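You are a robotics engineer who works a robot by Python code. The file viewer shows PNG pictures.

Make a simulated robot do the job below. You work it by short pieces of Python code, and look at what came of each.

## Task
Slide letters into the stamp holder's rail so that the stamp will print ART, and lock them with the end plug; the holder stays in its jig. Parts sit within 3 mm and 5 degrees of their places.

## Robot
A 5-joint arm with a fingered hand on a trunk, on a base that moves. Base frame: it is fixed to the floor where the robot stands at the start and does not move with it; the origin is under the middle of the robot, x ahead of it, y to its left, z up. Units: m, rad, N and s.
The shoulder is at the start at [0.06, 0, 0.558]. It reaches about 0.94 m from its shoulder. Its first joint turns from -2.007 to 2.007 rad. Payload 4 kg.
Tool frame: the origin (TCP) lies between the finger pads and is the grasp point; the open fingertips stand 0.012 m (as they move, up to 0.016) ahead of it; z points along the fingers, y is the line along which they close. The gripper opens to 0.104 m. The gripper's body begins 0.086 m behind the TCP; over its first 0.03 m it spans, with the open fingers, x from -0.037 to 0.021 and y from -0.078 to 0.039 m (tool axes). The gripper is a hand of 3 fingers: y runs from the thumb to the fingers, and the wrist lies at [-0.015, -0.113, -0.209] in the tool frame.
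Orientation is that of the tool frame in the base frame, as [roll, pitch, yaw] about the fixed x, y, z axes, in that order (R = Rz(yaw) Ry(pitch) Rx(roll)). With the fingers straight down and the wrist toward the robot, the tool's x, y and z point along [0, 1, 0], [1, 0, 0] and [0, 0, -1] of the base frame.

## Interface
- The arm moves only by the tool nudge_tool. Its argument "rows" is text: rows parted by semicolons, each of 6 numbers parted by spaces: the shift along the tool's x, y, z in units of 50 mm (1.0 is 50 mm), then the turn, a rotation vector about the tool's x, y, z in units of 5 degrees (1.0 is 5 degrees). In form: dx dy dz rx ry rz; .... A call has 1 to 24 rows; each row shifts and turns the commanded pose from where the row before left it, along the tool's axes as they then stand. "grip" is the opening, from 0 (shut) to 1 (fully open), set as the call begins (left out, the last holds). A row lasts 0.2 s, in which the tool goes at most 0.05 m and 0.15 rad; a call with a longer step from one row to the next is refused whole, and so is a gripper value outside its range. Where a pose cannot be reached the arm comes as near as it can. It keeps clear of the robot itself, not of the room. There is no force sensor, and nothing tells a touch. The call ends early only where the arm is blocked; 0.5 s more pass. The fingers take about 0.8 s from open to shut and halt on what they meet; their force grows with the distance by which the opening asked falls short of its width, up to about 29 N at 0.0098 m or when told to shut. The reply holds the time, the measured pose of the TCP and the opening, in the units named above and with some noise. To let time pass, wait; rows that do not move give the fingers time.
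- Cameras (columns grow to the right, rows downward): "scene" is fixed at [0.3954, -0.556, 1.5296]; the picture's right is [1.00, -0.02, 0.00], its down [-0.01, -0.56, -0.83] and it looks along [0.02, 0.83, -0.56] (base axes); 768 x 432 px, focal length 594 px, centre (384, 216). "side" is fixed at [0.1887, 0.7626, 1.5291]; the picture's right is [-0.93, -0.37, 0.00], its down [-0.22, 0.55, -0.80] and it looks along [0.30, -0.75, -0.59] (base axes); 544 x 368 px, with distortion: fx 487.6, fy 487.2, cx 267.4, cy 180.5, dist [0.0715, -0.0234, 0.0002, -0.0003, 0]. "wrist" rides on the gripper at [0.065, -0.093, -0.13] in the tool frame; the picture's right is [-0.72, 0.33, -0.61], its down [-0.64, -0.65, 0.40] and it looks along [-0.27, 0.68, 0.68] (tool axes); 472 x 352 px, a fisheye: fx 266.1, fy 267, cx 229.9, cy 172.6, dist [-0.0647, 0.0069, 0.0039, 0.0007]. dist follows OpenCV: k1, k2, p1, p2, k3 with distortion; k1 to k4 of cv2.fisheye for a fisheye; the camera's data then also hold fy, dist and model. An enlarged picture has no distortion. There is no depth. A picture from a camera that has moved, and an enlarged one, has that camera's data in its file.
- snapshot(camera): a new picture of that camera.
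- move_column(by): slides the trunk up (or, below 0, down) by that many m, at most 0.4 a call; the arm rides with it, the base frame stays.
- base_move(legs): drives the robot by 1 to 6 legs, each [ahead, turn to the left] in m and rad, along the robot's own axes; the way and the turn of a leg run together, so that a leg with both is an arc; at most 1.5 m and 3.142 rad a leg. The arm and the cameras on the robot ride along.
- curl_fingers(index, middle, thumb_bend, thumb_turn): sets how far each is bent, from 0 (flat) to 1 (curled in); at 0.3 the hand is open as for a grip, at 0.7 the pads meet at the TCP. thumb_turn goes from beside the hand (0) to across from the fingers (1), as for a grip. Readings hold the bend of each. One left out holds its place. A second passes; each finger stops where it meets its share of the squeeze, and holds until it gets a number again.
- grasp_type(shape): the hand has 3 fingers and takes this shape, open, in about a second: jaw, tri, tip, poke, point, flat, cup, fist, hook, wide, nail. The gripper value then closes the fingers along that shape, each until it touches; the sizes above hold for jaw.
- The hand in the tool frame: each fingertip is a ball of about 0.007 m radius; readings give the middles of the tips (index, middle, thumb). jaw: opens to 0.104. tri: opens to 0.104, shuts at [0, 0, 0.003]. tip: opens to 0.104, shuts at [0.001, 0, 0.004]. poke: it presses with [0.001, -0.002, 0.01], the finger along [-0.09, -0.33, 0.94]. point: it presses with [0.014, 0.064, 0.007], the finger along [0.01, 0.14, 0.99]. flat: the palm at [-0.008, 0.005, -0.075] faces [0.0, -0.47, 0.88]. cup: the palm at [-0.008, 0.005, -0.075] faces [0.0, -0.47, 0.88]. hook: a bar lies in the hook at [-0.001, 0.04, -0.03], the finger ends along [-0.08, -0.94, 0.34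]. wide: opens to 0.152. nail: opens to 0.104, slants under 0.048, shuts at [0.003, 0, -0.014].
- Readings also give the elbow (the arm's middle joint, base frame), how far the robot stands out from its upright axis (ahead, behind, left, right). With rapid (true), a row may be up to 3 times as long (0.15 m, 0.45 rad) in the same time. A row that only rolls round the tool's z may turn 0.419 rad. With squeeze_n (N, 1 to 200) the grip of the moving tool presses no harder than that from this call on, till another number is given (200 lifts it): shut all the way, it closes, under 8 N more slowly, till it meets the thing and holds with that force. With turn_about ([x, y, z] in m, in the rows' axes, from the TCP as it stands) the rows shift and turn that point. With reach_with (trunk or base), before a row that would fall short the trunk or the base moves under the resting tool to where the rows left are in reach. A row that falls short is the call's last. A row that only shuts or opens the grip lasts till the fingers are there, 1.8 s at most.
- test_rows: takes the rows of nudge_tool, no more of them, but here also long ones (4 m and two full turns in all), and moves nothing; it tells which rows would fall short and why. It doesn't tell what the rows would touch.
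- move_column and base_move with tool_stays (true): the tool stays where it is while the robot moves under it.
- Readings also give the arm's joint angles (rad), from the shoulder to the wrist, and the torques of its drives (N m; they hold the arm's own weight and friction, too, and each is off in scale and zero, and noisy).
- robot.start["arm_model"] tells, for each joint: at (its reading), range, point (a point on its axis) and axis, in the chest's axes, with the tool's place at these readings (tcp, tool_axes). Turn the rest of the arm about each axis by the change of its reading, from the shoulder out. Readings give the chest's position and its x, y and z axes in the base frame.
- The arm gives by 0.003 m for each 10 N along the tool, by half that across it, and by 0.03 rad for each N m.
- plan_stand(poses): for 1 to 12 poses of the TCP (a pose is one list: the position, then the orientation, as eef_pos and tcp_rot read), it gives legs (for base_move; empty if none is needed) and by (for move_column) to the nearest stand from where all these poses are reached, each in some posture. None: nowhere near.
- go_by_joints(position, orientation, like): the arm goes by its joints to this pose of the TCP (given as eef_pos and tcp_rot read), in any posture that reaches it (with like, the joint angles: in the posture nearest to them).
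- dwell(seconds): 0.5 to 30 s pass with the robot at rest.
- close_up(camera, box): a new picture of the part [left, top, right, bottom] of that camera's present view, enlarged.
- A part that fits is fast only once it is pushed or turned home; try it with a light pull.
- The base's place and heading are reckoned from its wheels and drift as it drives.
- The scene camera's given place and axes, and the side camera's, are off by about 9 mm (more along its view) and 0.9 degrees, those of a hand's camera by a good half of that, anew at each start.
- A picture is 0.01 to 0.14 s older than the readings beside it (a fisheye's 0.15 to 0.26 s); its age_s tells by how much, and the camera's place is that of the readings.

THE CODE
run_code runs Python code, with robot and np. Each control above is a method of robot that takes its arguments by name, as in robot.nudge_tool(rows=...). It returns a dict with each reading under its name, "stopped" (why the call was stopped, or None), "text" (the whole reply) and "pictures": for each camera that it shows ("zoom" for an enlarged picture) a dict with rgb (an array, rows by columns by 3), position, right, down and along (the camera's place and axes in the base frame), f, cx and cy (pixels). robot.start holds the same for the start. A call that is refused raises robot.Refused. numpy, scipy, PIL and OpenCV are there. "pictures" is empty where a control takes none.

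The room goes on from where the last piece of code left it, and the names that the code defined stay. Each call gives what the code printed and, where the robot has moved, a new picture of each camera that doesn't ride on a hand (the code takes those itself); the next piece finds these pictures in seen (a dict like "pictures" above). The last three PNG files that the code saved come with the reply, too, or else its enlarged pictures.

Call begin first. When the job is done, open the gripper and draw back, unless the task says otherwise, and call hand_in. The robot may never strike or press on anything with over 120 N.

Request:
begin()

```text
The code runs in /workdir/runs/start0.
time_s: 0.0
eef_pos: [0.135, 0.2818, 1.2109]
tcp_rot: [2.146, -0.095, 2.826]
gripper_width: 0.1037
shape: jaw
bend: [0.3, 0.3, 0.3, 0.97]
fingertips: [[0.0056, 0.0569, 0.003], [-0.0105, 0.0591, 0.0036], [-0.0002, -0.0588, 0.0024]]
joint angles: [-1.248, -0.311, 0.0, 0.761, 0.0, 1.047, 0.096]
joint torques: [0.17, 0.29, 0.1, -3.08, 0.03, -1.04, 0.08]
elbow: [0.0351, -0.0641, 0.8936]
trunk travel left (down, up): [-0.071, 0.919]
robot x, y, heading: [0.0012, 0.0002, 0.0]
stands out: [0.286, 0.286, 0.326, 0.326]
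chest position: [-0.0002, 0.0002, 0.5574]
chest axes: [[1.0, 0.0, 0.0], [0.0, 1.0, -0.0001], [0.0, 0.0001, 1.0]]
at 0 s; pictures: scene, side
```

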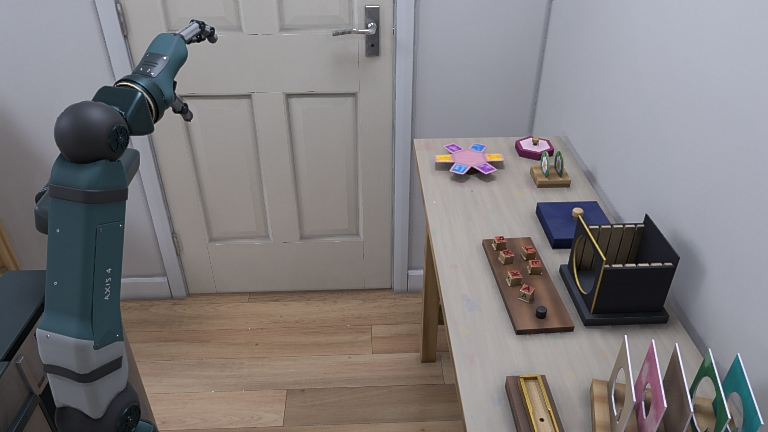

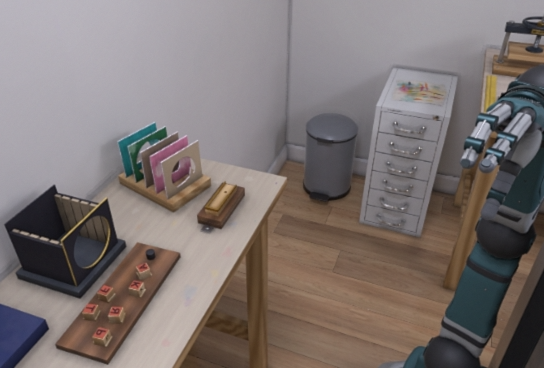

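```python
import json
print({k:(v if k!='pictures' else list(v)) for k,v in robot.start.items() if k not in('text',)})
from PIL import Image
def save(p,name):
    Image.fromarray(p['rgb']).save(name)
def cam(p): return {k:v for k,v in p.items() if k!='rgb'}
z1=robot.close_up(camera='scene',box=[470,225,590,345])
save(z1['pictures']['zoom'],'a.png');print(cam(z1['pictures']['zoom']), z1['pictures']['zoom']['rgb'].shape)
z2=robot.close_up(camera='side',box=[180,170,260,245])
save(z2['pictures']['zoom'],'b.png');print(cam(z2['pictures']['zoom']))
z3=robot.close_up(camera='side',box=[50,235,190,368])
save(z3['pictures']['zoom'],'c.png');print(cam(z3['pictures']['zoom']))
```

```text
{'stopped': None, 'time_s': 0.0, 'eef_pos': [0.135, 0.2818, 1.2109], 'tcp_rot': [2.146, -0.095, 2.826], 'gripper_width': 0.1037, 'shape': 'jaw', 'bend': [0.3, 0.3, 0.3, 0.97], 'fingertips': [[0.0056, 0.0569, 0.003], [-0.0105, 0.0591, 0.0036], [-0.0002, -0.0588, 0.0024]], 'joint angles': [-1.248, -0.311, 0.0, 0.761, 0.0, 1.047, 0.096], 'joint torques': [0.17, 0.29, 0.1, -3.08, 0.03, -1.04, 0.08], 'elbow': [0.0351, -0.0641, 0.8936], 'trunk travel left (down, up)': [-0.071, 0.919], 'robot x, y, heading': [0.0012, 0.0002, 0.0], 'stands out': [0.286, 0.286, 0.326, 0.326], 'chest position': [-0.0002, 0.0002, 0.5574], 'chest axes': [[1.0, 0.0, 0.0], [0.0, 1.0, -0.0001], [0.0, 0.0001, 1.0]], 'pictures': ['scene', 'wrist', 'side'], 'arm_model': {'at': [-1.24756, -0.30997, 0.0, 0.76184, 0.0, 1.04737, 0.09582], 'range': [[-1.95477, 1.95477], [-0.31416, 2.70526], [0.0, 0.0], [0.03491, 2.56563], [0.0, 0.0], [-2.00713, 2.00713], [-3.00197, 3.00197]], 'point': [[0.06, 0.0, -0.0999], [0.06, 0.0, 0.0001], [0.0501, -0.0295, 0.097], [0.0384, -0.0645, 0.3347], [0.0435, -0.0494, 0.4531], [0.0769, 0.0504, 0.67], [0.0991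, 0.1166, 0.675]], 'axis': [[0.0, 0.0001, -1.0], [-0.9482, 0.3176, 0.0], [0.0, 0.0, 0.0], [-0.9482, 0.3176, 0.0], [0.0, 0.0, 0.0], [-0.9482, 0.3176, 0.0], [0.3168, 0.9458, 0.0717]], 'slides': [False, False, False, False, False, False, False], 'tcp': [0.1348, 0.2812, 0.6533], 'tool_axes': [[-0.946, 0.3097, 0.0954], [0.245, 0.4909, 0.8361], [0.2121, 0.8143, -0.5403]]}}
{'position': array([ 0.3954, -0.556 ,  1.5296]), 'right': array([ 0.9998, -0.0217,  0.    ]), 'down': array([-0.0122, -0.5628, -0.8265]), 'along': array([ 0.018 ,  0.8263, -0.5629]), 'f': 2136.4, 'cx': -141.6, 'cy': -32.4, 'age_s': 0.03} (432, 768, 3)
{'position': array([0.1887, 0.7626, 1.5291]), 'right': array([-0.9285, -0.3714,  0.    ]), 'down': array([-0.2208,  0.552 , -0.804 ]), 'along': array([ 0.2986, -0.7465, -0.5946]), 'f': 2413.0, 'cx': 505.7, 'cy': 52.0, 'age_s': 0.043}
{'position': array([0.1887, 0.7626, 1.5291]), 'right': array([-0.9285, -0.3714,  0.    ]), 'down': array([-0.2208,  0.552 , -0.804 ]), 'along': array([ 0.2986, -0.7465, -0.5946]), 'f': 1374.8, 'cx': 681.9, 'cy': -151.8, 'age_s': 0.043}
at 0 s; pictures: a.png, b.png, c.png
```

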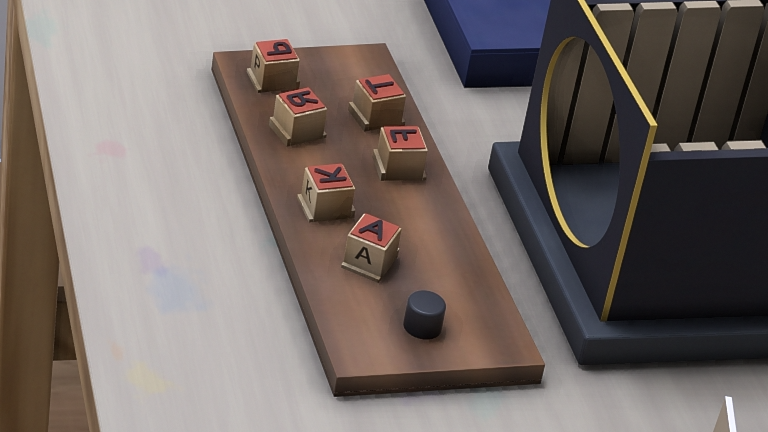

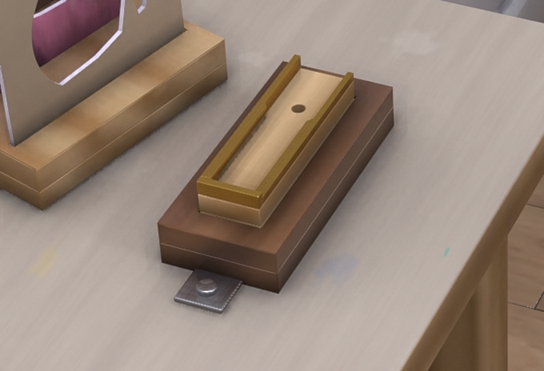

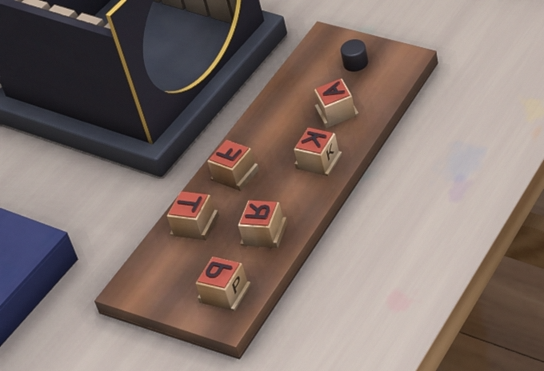

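```python
z1=robot.close_up(camera='scene',box=[480,360,608,432])
save(z1['pictures']['zoom'],'a.png');print(cam(z1['pictures']['zoom']), z1['pictures']['zoom']['rgb'].shape)
z2=robot.close_up(camera='scene',box=[480,230,560,280])
save(z2['pictures']['zoom'],'b.png');print(cam(z2['pictures']['zoom']))
z3=robot.close_up(camera='scene',box=[490,270,570,325])
save(z3['pictures']['zoom'],'c.png');print(cam(z3['pictures']['zoom']))
print(robot.start['text'])
print(cam(robot.start['pictures']['wrist']))
```

```text
{'position': array([ 0.3954, -0.556 ,  1.5296]), 'right': array([ 0.9998, -0.0217,  0.    ]), 'down': array([-0.0122, -0.5628, -0.8265]), 'along': array([ 0.018 ,  0.8263, -0.5629]), 'f': 3560.7, 'cx': -576.0, 'cy': -864.0, 'age_s': 0.03} (432, 768, 3)
{'position': array([ 0.3954, -0.556 ,  1.5296]), 'right': array([ 0.9998, -0.0217,  0.    ]), 'down': array([-0.0122, -0.5628, -0.8265]), 'along': array([ 0.018 ,  0.8263, -0.5629]), 'f': 5127.5, 'cx': -791.0, 'cy': -121.0, 'age_s': 0.03}
{'position': array([ 0.3954, -0.556 ,  1.5296]), 'right': array([ 0.9998, -0.0217,  0.    ]), 'down': array([-0.0122, -0.5628, -0.8265]), 'along': array([ 0.018 ,  0.8263, -0.5629]), 'f': 4661.3, 'cx': -762.8, 'cy': -424.1, 'age_s': 0.03}
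time_s: 0.0
eef_pos: [0.135, 0.2818, 1.2109]
tcp_rot: [2.146, -0.095, 2.826]
gripper_width: 0.1037
shape: jaw
bend: [0.3, 0.3, 0.3, 0.97]
fingertips: [[0.0056, 0.0569, 0.003], [-0.0105, 0.0591, 0.0036], [-0.0002, -0.0588, 0.0024]]
joint angles: [-1.248, -0.311, 0.0, 0.761, 0.0, 1.047, 0.096]
joint torques: [0.17, 0.29, 0.1, -3.08, 0.03, -1.04, 0.08]
elbow: [0.0351, -0.0641, 0.8936]
trunk travel left (down, up): [-0.071, 0.919]
robot x, y, heading: [0.0012, 0.0002, 0.0]
stands out: [0.286, 0.286, 0.326, 0.326]
chest position: [-0.0002, 0.0002, 0.5574]
chest axes: [[1.0, 0.0, 0.0], [0.0, 1.0, -0.0001], [0.0, 0.0001, 1.0]]
{'position': array([0.0237, 0.1501, 1.2097]), 'right': array([ 0.6312, -0.5607,  0.5359]), 'down': array([ 0.5318, -0.1901, -0.8253]), 'along': array([0.5646, 0.8059, 0.1782]), 'f': 266.1, 'cx': 229.9, 'cy': 172.6, 'fy': 267.0, 'dist': array([-0.0647,  0.0069,  0.0039,  0.0007]), 'model': 'fisheye', 'age_s': 0.218}
at 0 s; pictures: a.png, b.png, c.png
```

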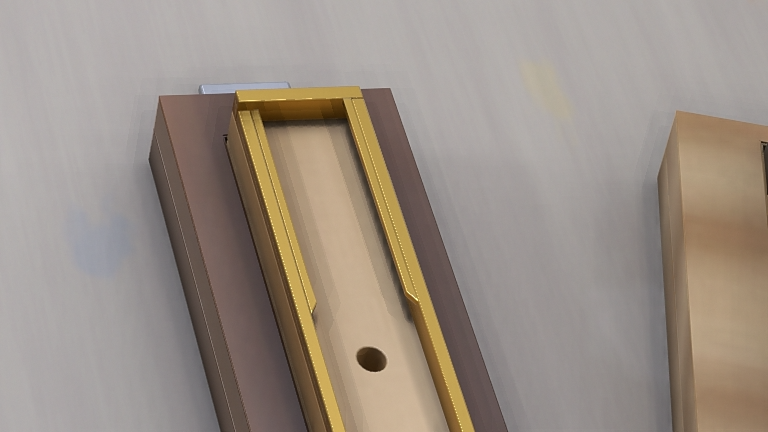

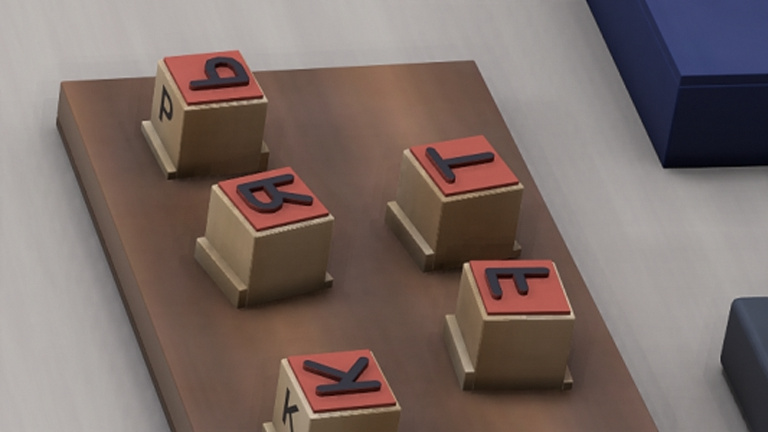

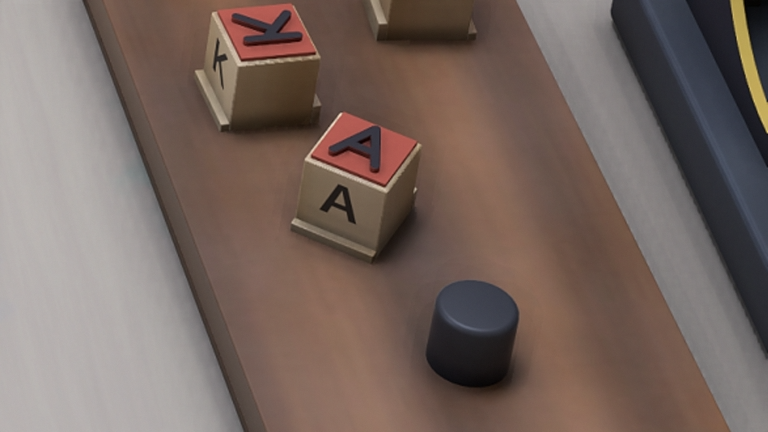

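```python
import cv2
from scipy.spatial.transform import Rotation as Rot
from scipy.optimize import least_squares
np.set_printoptions(precision=4,suppress=True,linewidth=150)
S=cam(robot.start['pictures']['scene']); D=cam(robot.start['pictures']['side'])
def mk(c,f,cx,cy):
    d={k:np.array(c[k],float) for k in('position','right','down','along')}; d.update(f=f,cx=cx,cy=cy); return d
def ray(c,u,v):
    x=(u-c['cx'])/c['f']; y=(v-c['cy'])/c.get('fy',c['f'])
    if c.get('model')=='fisheye':
        p=cv2.fisheye.undistortPoints(np.array([[[x,y]]],float),np.eye(3),np.array(c['dist'],float))[0,0]; x,y=p
    elif 'dist' in c:
        p=cv2.undistortPoints(np.array([[[x,y]]],float),np.eye(3),np.array(c['dist'],float))[0,0]; x,y=p
    d=c['right']*x+c['down']*y+c['along']; return np.array(c['position']),d/np.linalg.norm(d)
def tri(*rays):
    A=np.zeros((3,3));b=np.zeros(3)
    for o,d in rays:
        M=np.eye(3)-np.outer(d,d);A+=M;b+=M@o
    p=np.linalg.solve(A,b)
    return p,[round(float(np.linalg.norm(np.cross(p-o,d))),4) for o,d in rays]
def onz(r,z):
    o,d=r; return o+d*(z-o[2])/d[2]
sa=mk(S,3560.7,-576,-864); sb=mk(S,5127.5,-791,-121); sc=mk(S,4661.3,-762.8,-424.1); s1=mk(S,2136.4,-141.6,-32.4)
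db=mk(D,2413,505.7,52); dc=mk(D,1374.8,681.9,-151.8)
print('plug',tri(ray(sc,476,305),ray(dc,354,48)))
print('hole',tri(ray(sa,371,359),ray(db,298,108)))
print('A',tri(ray(sc,364,149),ray(dc,334,93)))
print('K',tri(ray(sc,267,31),ray(dc,315,141)))
print('R',tri(ray(sb,273,199),ray(dc,261,212)))
print('T',tri(ray(sb,464,165),ray(dc,188,205)))
print('F',tri(ray(sb,518,287),ray(dc,229,153)))
print('P',tri(ray(sb,213,78),ray(dc,219,270)))
print('rail end -x',tri(ray(sa,236,91),ray(db,260,197)))
print('rail end +x',tri(ray(sa,360,87),ray(db,197,184)))
print('jig corner -x',tri(ray(sa,160,96),ray(db,278,254)))
print('jig corner bottom -x',tri(ray(sa,150,160),ray(db,279,292)))
print('tray corner',tri(ray(s1,335,378),ray(dc,437,51)), tri(ray(s1,213,52),ray(dc,240,347)))
for uv in [(414,139),(463,430),(565,137)]: print('table',onz(ray(S,*uv),0.75))
for uv in [(287,178),(215,161),(178,367)]: print('table d',onz(ray(D,*uv),0.75))
```

```text
plug (array([0.6781, 0.1884, 0.8234]), [0.0045, 0.0045])
hole (array([ 0.621 , -0.0397,  0.8294]), [0.0055, 0.0055])
A (array([0.6635, 0.2349, 0.828 ]), [0.0043, 0.0043])
K (array([0.6504, 0.2768, 0.8281]), [0.0039, 0.0039])
R (array([0.6482, 0.3394, 0.8281]), [0.0035, 0.0035])
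T (array([0.6943, 0.3518, 0.8276]), [0.0029, 0.0029])
F (array([0.6959, 0.3071, 0.8285]), [0.0029, 0.0029])
P (array([0.6444, 0.3856, 0.8281]), [0.0024, 0.0024])
rail end -x (array([0.6041, 0.0335, 0.8367]), [0.0055, 0.0055])
rail end +x (array([0.6353, 0.0347, 0.8358]), [0.0056, 0.0056])
jig corner -x (array([0.5897, 0.0475, 0.8189]), [0.0058, 0.0058])
jig corner bottom -x (array([0.5903, 0.0471, 0.7953]), [0.0052, 0.0052])
tray corner (array([0.63  , 0.1556, 0.8074]), [0.0041, 0.0041]) (array([0.6146, 0.414 , 0.8059]), [0.0036, 0.0036])
table [0.5154 0.9808 0.75  ]
table [0.5282 0.0059 0.75  ]
table [0.9541 0.984  0.75  ]
table d [ 0.5349 -0.2458  0.75  ]
table d [ 0.7526 -0.2468  0.75  ]
table d [0.521  0.3547 0.75  ]
at 0 s; pictures: none, as the robot has not moved
```

```python
AM=robot.start['arm_model']
q0=np.array(AM['at']); PT=np.array(AM['point']); AX=np.array(AM['axis']); RG=np.array(AM['range'])
T0=np.eye(4); T0[:3,:3]=np.array(AM['tool_axes']).T; T0[:3,3]=AM['tcp']
u_,s_,v_=np.linalg.svd(T0[:3,:3]); T0[:3,:3]=u_@v_
JI=[0,1,3,5,6]
def fk(q,pts=False):
    T=np.eye(4); P=[]
    for i in JI:
        a=AX[i]/np.linalg.norm(AX[i]); R=Rot.from_rotvec(a*(q[i]-q0[i])).as_matrix()
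        M=np.eye(4);M[:3,:3]=R;M[:3,3]=PT[i]-R@PT[i]
        P.append((T@np.r_[PT[i],1])[:3])
        T=T@M
    return (T@T0,np.array(P)) if pts else T@T0
T,P=fk(np.zeros(7),True);print(T,P)
T,P=fk(np.array([0,0.5,0,1.0,0,0.99,0]),True);print(T,P)
print('roll axis in tool',T0[:3,:3].T@AX[6], 'point',T0[:3,:3].T@(PT[6]-T0[:3,3]),'wrist',T0[:3,:3].T@(PT[5]-T0[:3,3]))
for uv in [(414,139),(463,430),(565,137)]: print('table',onz(ray(S,*uv),0.795))
for uv in [(287,178),(215,161),(178,367)]: print('table d',onz(ray(D,*uv),0.795))
for n,uv in [('bin',(327,200)),('cab',(362,222)),('cab2',(420,236)),('leg',(460,288)),('tableleg',(256,350))]: print(n,onz(ray(D,*uv),0.0))
for n,uv in [('tableleg',(428,362)),('door',(190,297)),('door2',(392,290))]: print(n,onz(ray(S,*uv),0.0))
Image.fromarray(robot.start['pictures']['wrist']['rgb']).resize((944,704),Image.LANCZOS).save('a.png')
Image.fromarray(robot.start['pictures']['side']['rgb']).resize((1088,736),Image.LANCZOS).save('b.png')
```

```text
[[ 0.     -0.7987  0.6018  0.0952]
 [ 1.     -0.0001 -0.0001  0.015 ]
 [ 0.0001  0.6018  0.7987  0.9295]
 [ 0.      0.      0.      1.    ]] [[ 0.06    0.     -0.0999]
 [ 0.06   -0.      0.0001]
 [ 0.0973 -0.      0.3395]
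 [ 0.06   -0.0001  0.6941]
 [ 0.06   -0.0001  0.7641]]
[[-0.      1.      0.0059  0.7213]
 [ 1.      0.     -0.      0.0151]
 [-0.      0.0059 -1.      0.1338]
 [ 0.      0.      0.      1.    ]] [[ 0.06    0.     -0.0999]
 [ 0.06   -0.      0.0001]
 [ 0.2555 -0.      0.2801]
 [ 0.6065 -0.      0.3424]
 [ 0.6489 -0.0001  0.2867]]
roll axis in tool [0.0001 0.6019 0.7986] point [-0.0151 -0.0714 -0.1533] wrist [-0.0151 -0.1135 -0.2092]
table [0.5084 0.892  0.795 ]
table [ 0.5206 -0.0266  0.795 ]
table [0.9218 0.8951 0.795 ]
table d [ 0.5149 -0.1876  0.795 ]
table d [ 0.7201 -0.1885  0.795 ]
table d [0.5018 0.3783 0.795 ]
bin [ 0.6191 -1.1155  0.    ]
cab [ 0.42  -1.017  0.   ]
cab2 [ 0.1556 -1.0208  0.    ]
leg [-0.0328 -0.7694  0.    ]
tableleg [ 0.6164 -0.1974  0.    ]
tableleg [0.5733 0.8139 0.    ]
door [-0.3074  1.1567  0.    ]
door2 [0.4642 1.1801 0.    ]
at 0 s; pictures: a.png, b.png
```

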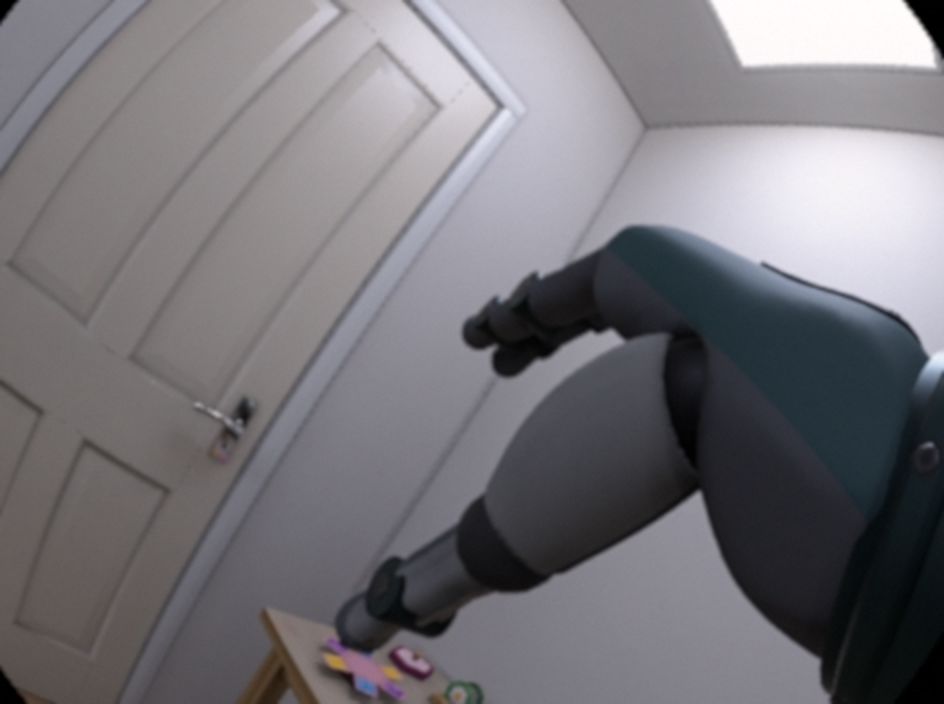

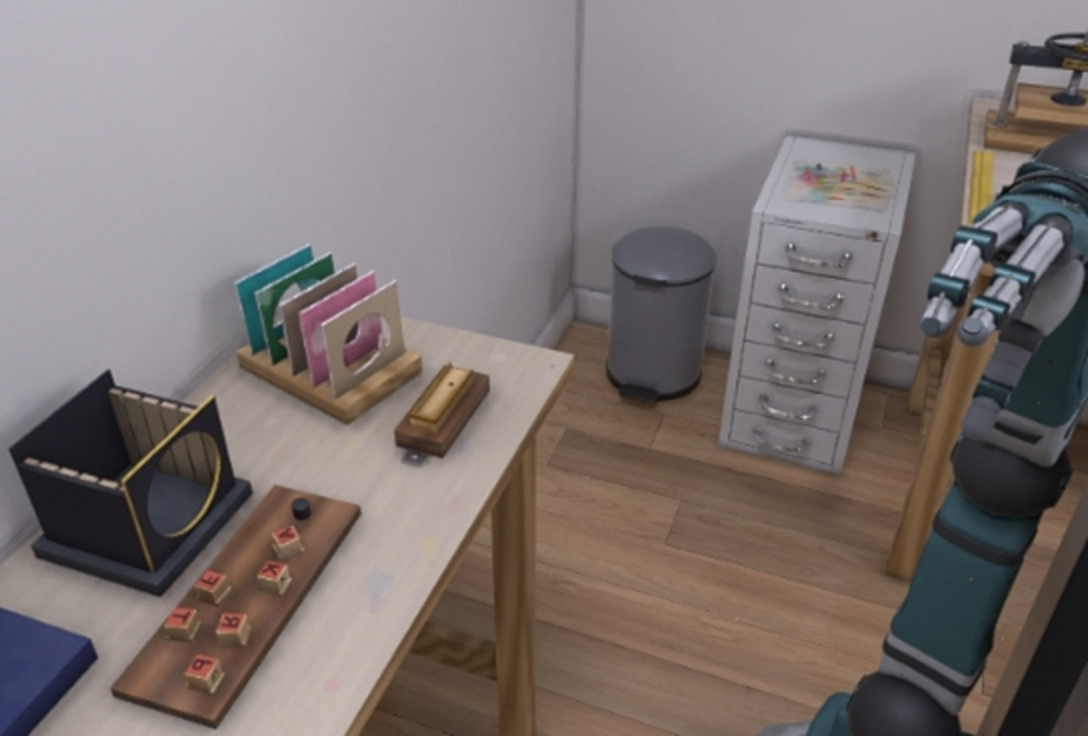

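```python
z1=robot.close_up(camera='scene',box=[0,230,260,432]); save(z1['pictures']['zoom'],'a.png');print(cam(z1['pictures']['zoom']))
z2=robot.close_up(camera='side',box=[380,190,544,368]); save(z2['pictures']['zoom'],'b.png');print(cam(z2['pictures']['zoom']))
for z in (0.6,0.7,0.8,0.9):
    print(z,onz(ray(S,45,270),z),onz(ray(S,0,362),z), onz(ray(D,544,262),z),onz(ray(D,500,368),z))
```

```text
{'position': array([ 0.3954, -0.556 ,  1.5296]), 'right': array([ 0.9998, -0.0217,  0.    ]), 'down': array([-0.0122, -0.5628, -0.8265]), 'along': array([ 0.018 ,  0.8263, -0.5629]), 'f': 1269.2, 'cx': 821.2, 'cy': -29.9, 'age_s': 0.03}
{'position': array([0.1887, 0.7626, 1.5291]), 'right': array([-0.9285, -0.3714,  0.    ]), 'down': array([-0.2208,  0.552 , -0.804 ]), 'along': array([ 0.2986, -0.7465, -0.5946]), 'f': 1028.9, 'cx': -36.7, 'cy': -19.7, 'age_s': 0.043}
0.6 [-0.4119  0.5912  0.6   ] [-0.3712  0.2956  0.6   ] [-0.1356 -0.3407  0.6   ] [-0.0368  0.0251  0.6   ]
0.7 [-0.3251  0.4678  0.7   ] [-0.2888  0.204   0.7   ] [-0.1007 -0.222   0.7   ] [-0.0125  0.1045  0.7   ]
0.8 [-0.2383  0.3444  0.8   ] [-0.2063  0.1123  0.8   ] [-0.0658 -0.1032  0.8   ] [0.0117 0.1839 0.8   ]
0.9 [-0.1514  0.221   0.9   ] [-0.1238  0.0207  0.9   ] [-0.0309  0.0155  0.9   ] [0.036  0.2633 0.9   ]
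at 0 s; pictures: a.png, b.png
```

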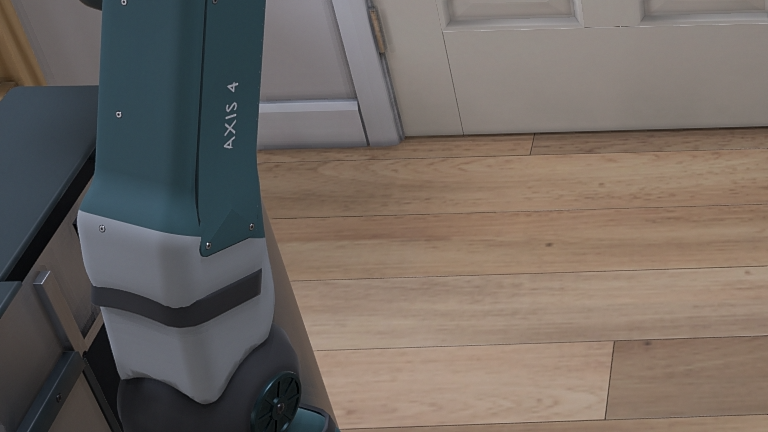

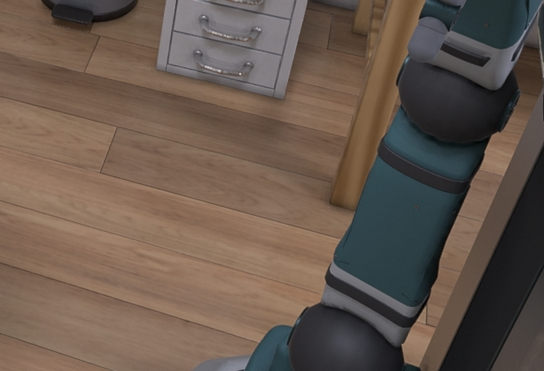

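```python
A_T=np.array([0,0.6019,0.7986]); W_T=np.array([-0.0151,-0.1135,-0.2092])
RD=np.array([[0,1,0],[1,0,0],[0,0,-1.]])
last={}
def upd(r):
    global last
    last=r; return r
def pose(r=None):
    r=r or last
    return np.array(r['eef_pos']),Rot.from_euler('xyz',r['tcp_rot']).as_matrix()
def shoulder(r=None):
    r=r or last
    return np.array(r['chest position'])+0.06*np.array(r['chest axes'][0])
def Rz(a): return Rot.from_rotvec([0,0,a]).as_matrix()
def feas(p,R0,s=None,flip=False):
    # turn R0 about the vertical so that the roll axis lies in the arm's plane
    s=shoulder() if s is None else s
    a=R0@A_T; R1=Rz(-np.arctan2(a[1],a[0])+(np.pi if flip else 0))@R0
    w=R1@W_T; d=np.array(p)[:2]-s[:2]
    psi=np.arctan2(d[1],d[0])+np.arcsin(w[1]/np.linalg.norm(d))
    return Rz(psi)@R1
def tilt(fwd=0,side=0):
    # fwd>0: fingers point outward; side>0: fingers point to the left
    return RD@Rot.from_rotvec([-np.radians(fwd),0,0]).as_matrix()@Rot.from_rotvec([0,np.radians(side),0]).as_matrix()
def eul(R): return Rot.from_matrix(R).as_euler('xyz')
def show(r=None):
    r=r or last
    p,R=pose(r)
    print('t',r['time_s'],'stop',r['stopped'],'p',p,'yaw',round(np.degrees(np.arctan2(R[1,1],R[0,1])),2),'z',R[:,2],'w',r['gripper_width'],'q',r['joint angles'],'base',r['robot x, y, heading'],'chest',r['chest position'])
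upd(robot.move_column(by=0.4)); show()
p=np.array([0.50,0.10,1.15]); R=feas(p,RD)
upd(robot.go_by_joints(position=p.tolist(),orientation=eul(R).tolist())); show()
print(last['text'])
```

```text
t 5.4 stop None p [0.135  0.2808 1.6119] yaw 63.59 z [ 0.2114  0.8137 -0.5416] w 0.1037 q [-1.248, -0.312, 0.0, 0.768, 0.0, 1.045, 0.096] base [0.0012, 0.0002, 0.0] chest [-0.0001, 0.0005, 0.9574]
t 8.0 stop None p [0.4991 0.1009 1.1498] yaw 10.96 z [ 0.0016  0.0003 -1.    ] w 0.1037 q [-0.19, -0.15, 0.0, 1.658, 0.0, 0.988, 0.0] base [0.0012, 0.0002, 0.0] chest [0.0, 0.0006, 0.9574]
time_s: 8.0
eef_pos: [0.4991, 0.1009, 1.1498]
tcp_rot: [3.14, 0.0, 1.762]
gripper_width: 0.1037
shape: jaw
bend: [0.3, 0.3, 0.3, 0.97]
fingertips: [[0.0056, 0.0569, 0.003], [-0.0105, 0.0591, 0.0036], [-0.0002, -0.0588, 0.0024]]
joint angles: [-0.19, -0.15, 0.0, 1.658, 0.0, 0.988, 0.0]
joint torques: [0.56, -7.04, 0.14, -7.44, 0.01, -0.57, 0.02]
elbow: [0.0453, -0.003, 1.3003]
trunk travel left (down, up): [-0.471, 0.519]
robot x, y, heading: [0.0012, 0.0002, 0.0]
stands out: [0.578, 0.286, 0.326, 0.326]
chest position: [0.0, 0.0006, 0.9574]
chest axes: [[1.0, 0.0, -0.0001], [0.0, 1.0, -0.0001], [0.0001, 0.0001, 1.0]]
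at 8 s; pictures: scene, side
```

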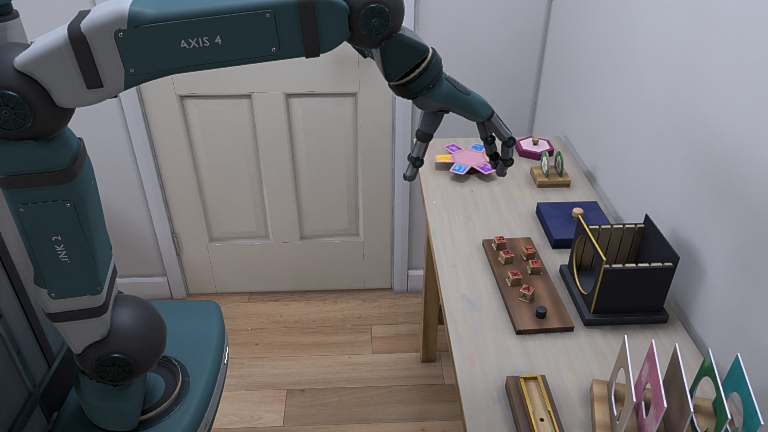

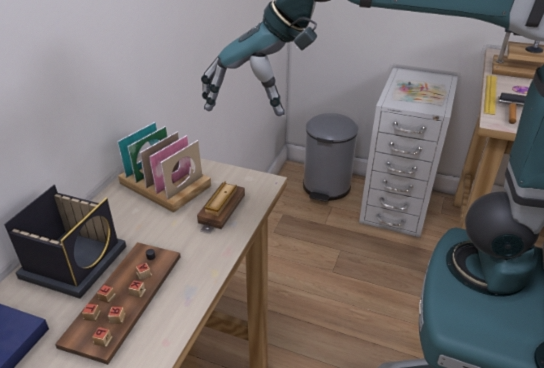

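```python
CMD={'p':p.copy(),'R':R.copy()}
def sync():
    p,R=pose(); CMD['p']=p.copy(); CMD['R']=R.copy()
def rows_for(path,p0,R0):
    out=[]
    for p1,R1 in path:
        d=R0.T@(p1-p0)/0.05; w=Rot.from_matrix(R0.T@R1).as_rotvec()/np.radians(5)
        out.append(' '.join('%.5f'%x for x in np.r_[d,w])); p0,R0=p1,R1
    return out
from scipy.spatial.transform import Slerp
def move(p1,R0=None,step=0.02,grip=None,quiet=False,hold=0,flip=False,**kw):
    p1=np.array(p1,float); pa,Ra=CMD['p'],CMD['R']
    Rb=feas(p1,Ra if R0 is None else R0,flip=flip)
    ang=Rot.from_matrix(Ra.T@Rb).magnitude()
    n=int(max(1,np.ceil(np.linalg.norm(p1-pa)/step-1e-6),np.ceil(ang/0.08)))
    sl=Slerp([0,1],Rot.from_matrix([Ra,Rb]))
    path=[]
    for i in range(1,n+1):
        t=i/n; pp=pa+(p1-pa)*t; path.append((pp,feas(pp,sl(t).as_matrix(),flip=flip)))
    path+= [path[-1]]*hold
    while path:
        seg,path=path[:24],path[24:]
        rows=rows_for(seg,CMD['p'],CMD['R'])
        a=dict(rows='; '.join(rows),**kw)
        if grip is not None: a['grip']=grip
        r=upd(robot.nudge_tool(**a))
        CMD['p'],CMD['R']=seg[-1][0].copy(),seg[-1][1].copy()
        if r['stopped']:
            print('STOPPED',r['text']); sync(); break
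    pm,Rm=pose()
    if not quiet: show(); print('   err mm',(pm-p1)*1000,'deg',np.degrees(Rot.from_matrix(Rm@Rb.T).as_rotvec()))
    return last
def snap(c='wrist',name=None,scale=2):
    r=robot.snapshot(camera=c); pic=r['pictures'][c]
    if name: Image.fromarray(pic['rgb']).resize((pic['rgb'].shape[1]*scale,pic['rgb'].shape[0]*scale),Image.LANCZOS).save(name)
    return pic
def proj(c,P):
    P=np.atleast_2d(P)-np.array(c['position']); X=np.stack([P@c['right'],P@c['down'],P@c['along']],1)
    x=X[:,0]/X[:,2]; y=X[:,1]/X[:,2]
    if c.get('model')=='fisheye':
        r=np.hypot(X[:,0],X[:,1]); th=np.arctan2(r,X[:,2]); k=c['dist']; td=th*(1+k[0]*th**2+k[1]*th**4+k[2]*th**6+k[3]*th**8)
        x=X[:,0]/r*td; y=X[:,1]/r*td
    elif 'dist' in c:
        k=c['dist']; r2=x*x+y*y; m=1+k[0]*r2+k[1]*r2**2+k[4]*r2**3
        x,y=x*m+2*k[2]*x*y+k[3]*(r2+2*x*x), y*m+k[2]*(r2+2*y*y)+2*k[3]*x*y
    return np.stack([c['f']*x+c['cx'],c.get('fy',c['f'])*y+c['cy']],1)
move([0.58,0.0,1.10],RD,step=0.03)
move([0.58,-0.02,0.93],RD,step=0.03)
w=snap('wrist','a.png'); print(cam(w))
```

```text
t 9.6 stop None p [0.5812 0.0021 1.0993] yaw -1.71 z [-0.0005  0.002  -1.    ] w 0.1037 q [0.026, 0.042, 0.0, 1.599, 0.0, 0.857, 0.003] base [0.0012, 0.0002, 0.0] chest [0.0, 0.0005, 0.9574]
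   err mm [ 1.2  2.1 -0.7] deg [0.1156 0.0305 0.023 ]
t 11.2 stop None p [ 0.5781 -0.0189  0.9297] yaw -3.94 z [-0.0035  0.0012 -1.    ] w 0.1037 q [0.066, 0.136, 0.0, 1.977, 0.0, 0.386, 0.0] base [0.0012, 0.0002, 0.0] chest [-0.0002, 0.0006, 0.9574]
   err mm [-1.9  1.1 -0.3] deg [ 0.0713  0.2014 -0.0213]
{'position': array([0.491 , 0.0515, 1.0595]), 'right': array([ 0.2798, -0.7403,  0.6113]), 'down': array([-0.695 , -0.5953, -0.403 ]), 'along': array([ 0.6622, -0.3121, -0.6812]), 'f': 266.1, 'cx': 229.9, 'cy': 172.6, 'fy': 267.0, 'dist': array([-0.0647,  0.0069,  0.0039,  0.0007]), 'model': 'fisheye', 'age_s': 0.219}
at 11 s; pictures: scene, side, a.png
```

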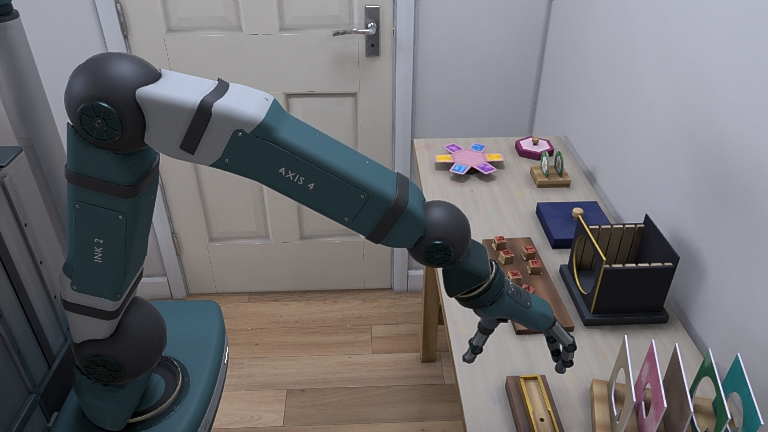

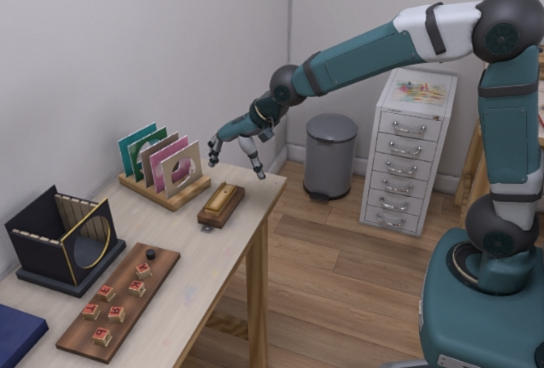

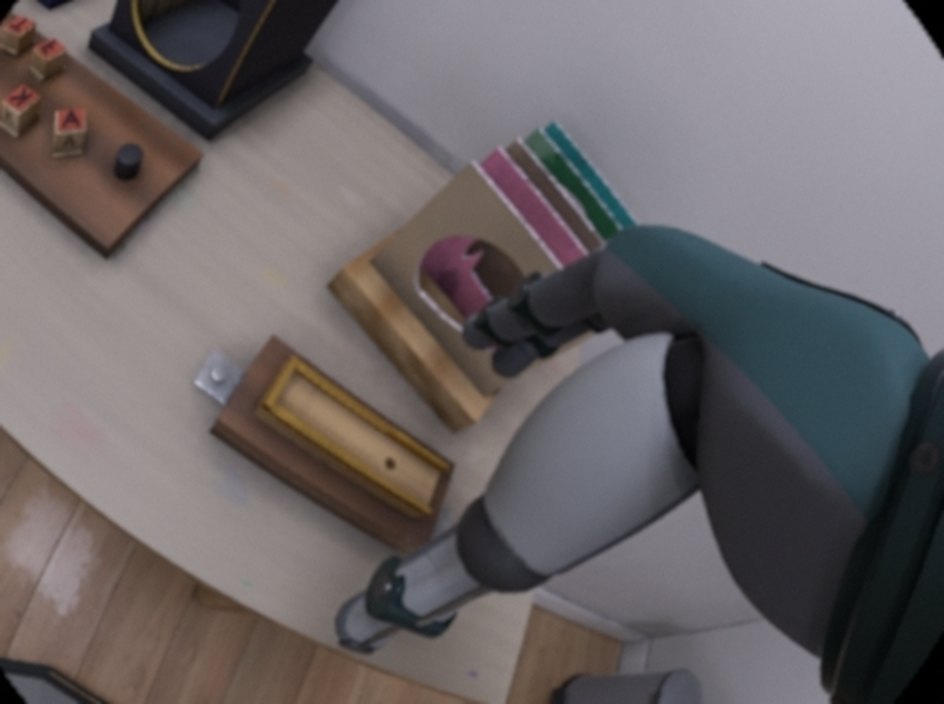

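```python
def zoom(c,box,name=None):
    r=robot.close_up(camera=c,box=[float(x) for x in box]); pic=r['pictures']['zoom']
    if name: save(pic,name)
    return pic
z=zoom('wrist',[90,155,240,285],'a.png'); print(cam(z),z['rgb'].shape)
z=zoom('wrist',[125,172,185,222],'b.png'); print(cam(z),z['rgb'].shape)
z=zoom('wrist',[170,205,235,268],'c.png'); print(cam(z),z['rgb'].shape)
```

```text
{'position': array([0.491 , 0.0515, 1.0595]), 'right': array([ 0.2798, -0.7403,  0.6113]), 'down': array([-0.695 , -0.5953, -0.403 ]), 'along': array([ 0.6622, -0.3121, -0.6812]), 'f': 684.2, 'cx': 443.9, 'cy': 83.4, 'age_s': 0.219} (472, 472, 3)
{'position': array([0.491 , 0.0515, 1.0595]), 'right': array([ 0.2798, -0.7403,  0.6113]), 'down': array([-0.695 , -0.5953, -0.403 ]), 'along': array([ 0.6622, -0.3121, -0.6812]), 'f': 1760.8, 'cx': 761.7, 'cy': 61.4, 'age_s': 0.219} (472, 472, 3)
{'position': array([0.491 , 0.0515, 1.0595]), 'right': array([ 0.2798, -0.7403,  0.6113]), 'down': array([-0.695 , -0.5953, -0.403 ]), 'along': array([ 0.6622, -0.3121, -0.6812]), 'f': 1760.8, 'cx': 431.3, 'cy': -210.6, 'age_s': 0.219} (472, 472, 3)
at 11 s; pictures: a.png, b.png, c.png
```

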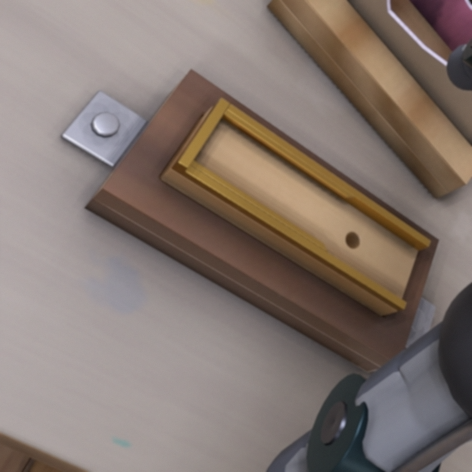

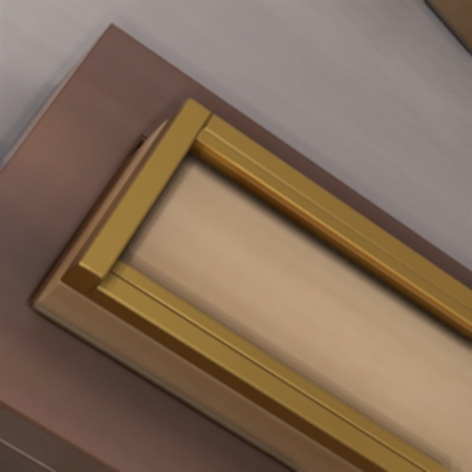

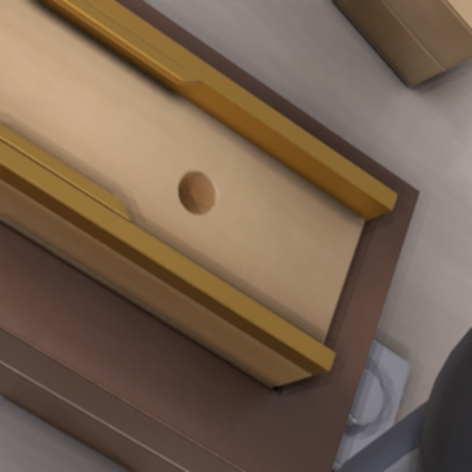

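```python
from PIL import ImageDraw
def tips(r=None):
    r=r or last; p,R=pose(r); return p+np.array(r['fingertips'])@R.T
def zoomat(c,P,half,name=None):
    base={'scene':S,'side':D}.get(c) or cam(snap('wrist'))
    u,v=proj(base,P)[0]
    W,H={'scene':(768,432),'side':(544,368),'wrist':(472,352)}[c]
    hx=half*{'scene':768/432,'side':544/368,'wrist':1}[c]
    u=np.clip(u,hx,W-hx); v=np.clip(v,half,H-half)
    r=robot.close_up(camera=c,box=[float(u-hx),float(v-half),float(u+hx),float(v+half)]); pic=r['pictures']['zoom']
    pic['cname']=c; pic['pose']=pose(); pic['tips']=tips()
    if name: save(pic,name)
    return pic
def avgpose(n=6):
    ps=[];Rs=[];ts=[]
    for i in range(n):
        r=robot.snapshot(camera='side')
        if 'eef_pos' not in r: return None
        p,R=pose(r);ps.append(p);Rs.append(R);ts.append(r['fingertips'])
    return np.array(ps),Rs,np.array(ts)
print(robot.snapshot(camera='side').keys())
upd(robot.dwell(seconds=0.5)); show(); print(last['fingertips'])
upd(robot.dwell(seconds=0.5)); show(); print(last['fingertips'])
V={}
V['s0']=zoomat('scene',pose()[0],40,'a.png')
V['d0']=zoomat('side',pose()[0],32,'b.png')
V['w0']=zoom('wrist',[215,140,285,205],'c.png')
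for k in V: print(k,proj(V[k],tips()))
```

```text
dict_keys(['stopped', 'text', 'taken', 'pictures'])
t 11.7 stop None p [ 0.5784 -0.0191  0.9298] yaw -3.77 z [-0.0005  0.001  -1.    ] w 0.1037 q [0.066, 0.136, 0.0, 1.976, 0.0, 0.386, 0.0] base [0.0012, 0.0002, 0.0] chest [-0.0001, 0.0006, 0.9574]
[[0.0056, 0.0569, 0.003], [-0.0105, 0.0591, 0.0036], [-0.0002, -0.0588, 0.0024]]
t 12.2 stop None p [ 0.5784 -0.019   0.9299] yaw -3.77 z [-0.0005  0.001  -1.    ] w 0.1037 q [0.066, 0.136, 0.0, 1.976, 0.0, 0.386, 0.0] base [0.0012, 0.0002, 0.0] chest [-0.0001, 0.0006, 0.9574]
[[0.0056, 0.0569, 0.003], [-0.0105, 0.0591, 0.0036], [-0.0002, -0.0588, 0.0024]]
s0 [[612.084  215.0381]
 [633.8086 267.8641]
 [142.0103 215.3391]]
d0 [[134.2332 162.939 ]
 [150.9065 141.8599]
 [411.6971 229.2474]]
w0 [[ 183.2375  186.2365]
 [ 279.1521  262.821 ]
 [-219.0144 1230.528 ]]
at 12 s; pictures: scene, side, a.png, b.png, c.png
```

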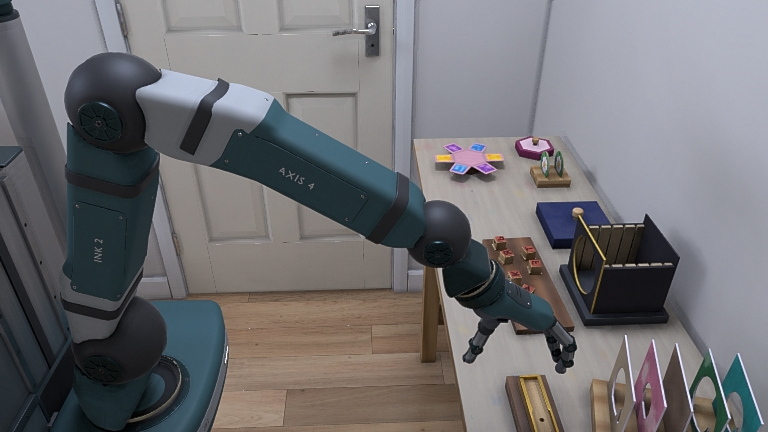

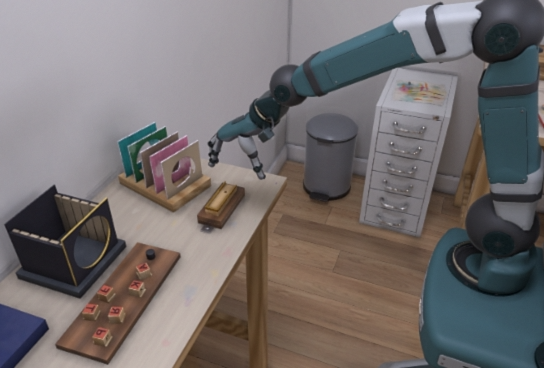

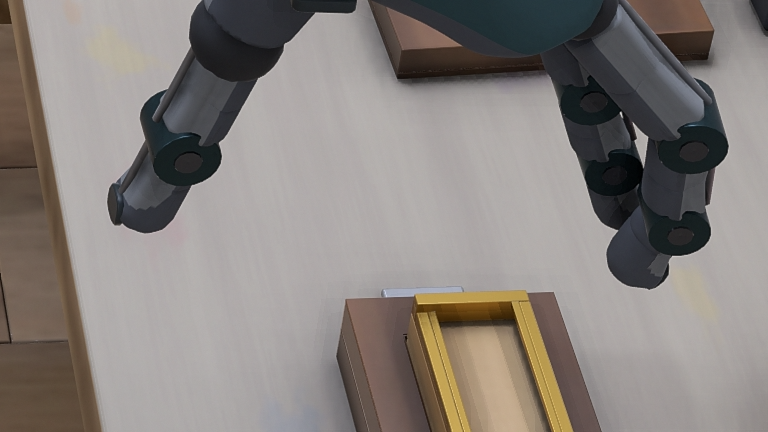

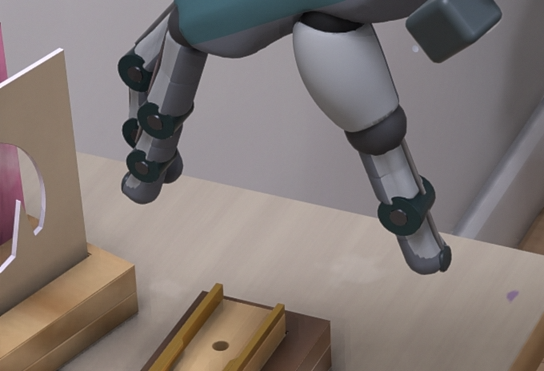

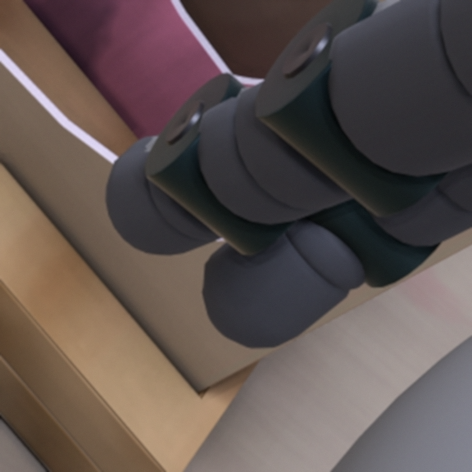

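```python
SZ={'scene':(768,432),'side':(544,368),'wrist':(472,352)}
def capture(c,P,rad):
    # sharp tiles that cover a ball of radius rad round P
    base=cam(snap(c)); P=np.array(P,float)
    o=np.array(base['position']); d=P-o; d/=np.linalg.norm(d); e1=np.cross(d,[0,0,1]);e1/=np.linalg.norm(e1);e2=np.cross(d,e1)
    uv=proj(base,[P+rad*(a*e1+b*e2) for a in(-1,0,1) for b in(-1,0,1)])
    W,H=SZ[c]; lo=np.clip(uv.min(0),0,[W,H]); hi=np.clip(uv.max(0),0,[W,H])
    tw,th={'scene':(128,72),'side':(90,61),'wrist':(70,70)}[c]
    nx=int(max(1,np.ceil((hi[0]-lo[0]-tw)/(tw*.8))+1)); ny=int(max(1,np.ceil((hi[1]-lo[1]-th)/(th*.8))+1))
    xs=np.linspace(lo[0]+tw/2,hi[0]-tw/2,nx) if nx>1 else [(lo[0]+hi[0])/2]
    ys=np.linspace(lo[1]+th/2,hi[1]-th/2,ny) if ny>1 else [(lo[1]+hi[1])/2]
    tiles=[]
    for x in xs:
        for y in ys:
            x=np.clip(x,tw/2,W-tw/2);y=np.clip(y,th/2,H-th/2)
            try: tiles.append(zoom(c,[x-tw/2,y-th/2,x+tw/2,y+th/2]))
            except robot.Refused as e: print('refused',e)
    return dict(c=c,base=base,tiles=tiles,P=P,rad=rad,pose=pose(),tips=tips(),ft=np.array(last['fingertips']),chest=np.array(last['chest position']))
def axes(c): return np.array([c['right'],c['down'],c['along']],float).T
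def sample(cap,Dc):
    # Dc: directions in the camera's own axes, HxWx3
    acc=np.zeros(Dc.shape[:2]+(3,),np.float32); ws=np.zeros(Dc.shape[:2],np.float32)
    for t in cap['tiles']:
        u=(Dc[...,0]/Dc[...,2]*t['f']+t['cx']).astype(np.float32); v=(Dc[...,1]/Dc[...,2]*t['f']+t['cy']).astype(np.float32)
        h,w=t['rgb'].shape[:2]
        wt=np.clip(np.minimum(np.minimum(u,w-1-u),np.minimum(v,h-1-v)),0,60)**2*(t['rgb'].max(2)>0).astype(np.float32)[np.clip(v,0,h-1).astype(int),np.clip(u,0,w-1).astype(int)]
        acc+=cv2.remap(t['rgb'],u-.5,v-.5,cv2.INTER_CUBIC,borderMode=cv2.BORDER_REPLICATE).astype(np.float32)*wt[...,None]; ws+=wt
    return np.clip(acc/np.maximum(ws,1e-6)[...,None],0,255).astype(np.uint8)
def view(cap,name=None,N=900,P=None,rad=None,gam=0.8):
    b=cap['base']; o=np.array(b['position']); P=cap['P'] if P is None else np.array(P); rad=rad or cap['rad']
    d=P-o; L=np.linalg.norm(d); d/=L; e1=np.cross(d,[0,0,1]);e1/=np.linalg.norm(e1);e2=np.cross(d,e1)
    f=N/2*L/rad; Rv=np.array([e1,e2,d]).T; Rc=axes(b); M=Rc.T@Rv
    uu,vv=np.meshgrid(np.arange(N),np.arange(N))
    Dc=np.stack([(uu-N/2)/f,(vv-N/2)/f,np.ones((N,N))],-1)@M.T
    im=sample(cap,Dc); im=(255*(im/255.)**gam).astype(np.uint8)
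    v=dict(cap=cap,M=M,f=f,N=N,rgb=im)
    if name: save(v,name)
    return v
HC=np.array([0.62,-0.02,0.83])
C={}
C['h0']=capture('wrist',HC,0.075); V['h0']=view(C['h0'],'a.png')
move([0.60,-0.10,0.93],tilt(0,0),step=0.03); upd(robot.dwell(seconds=0.5))
C['h1']=capture('wrist',HC,0.075); V['h1']=view(C['h1'],'b.png')
move([0.60,0.04,0.93],tilt(-25,0),step=0.03); upd(robot.dwell(seconds=0.5))
C['h2']=capture('wrist',HC,0.075); V['h2']=view(C['h2'],'c.png')
print([len(c['tiles']) for c in C.values()])
```

```text
t 13.3 stop None p [ 0.5974 -0.0986  0.9299] yaw -12.13 z [-0.005   0.0031 -1.    ] w 0.1037 q [0.209, 0.213, 0.0, 1.874, 0.0, 0.415, 0.002] base [0.0012, 0.0002, 0.0] chest [-0.0003, 0.0007, 0.9574]
   err mm [-2.6  1.4 -0.1] deg [ 0.1794  0.2892 -0.0086]
t 15.6 stop None p [0.6    0.0395 0.9288] yaw 2.79 z [-0.4214 -0.0217 -0.9066] w 0.1037 q [-0.047, 0.447, 0.0, 1.461, 0.0, 1.025, 0.0] base [0.0012, 0.0002, 0.0] chest [-0.0001, 0.0004, 0.9574]
   err mm [ 0.  -0.5 -1.2] deg [-0.0552 -0.045   0.2337]
[16, 16, 9]
at 16 s; pictures: scene, side, a.png, b.png, c.png
```

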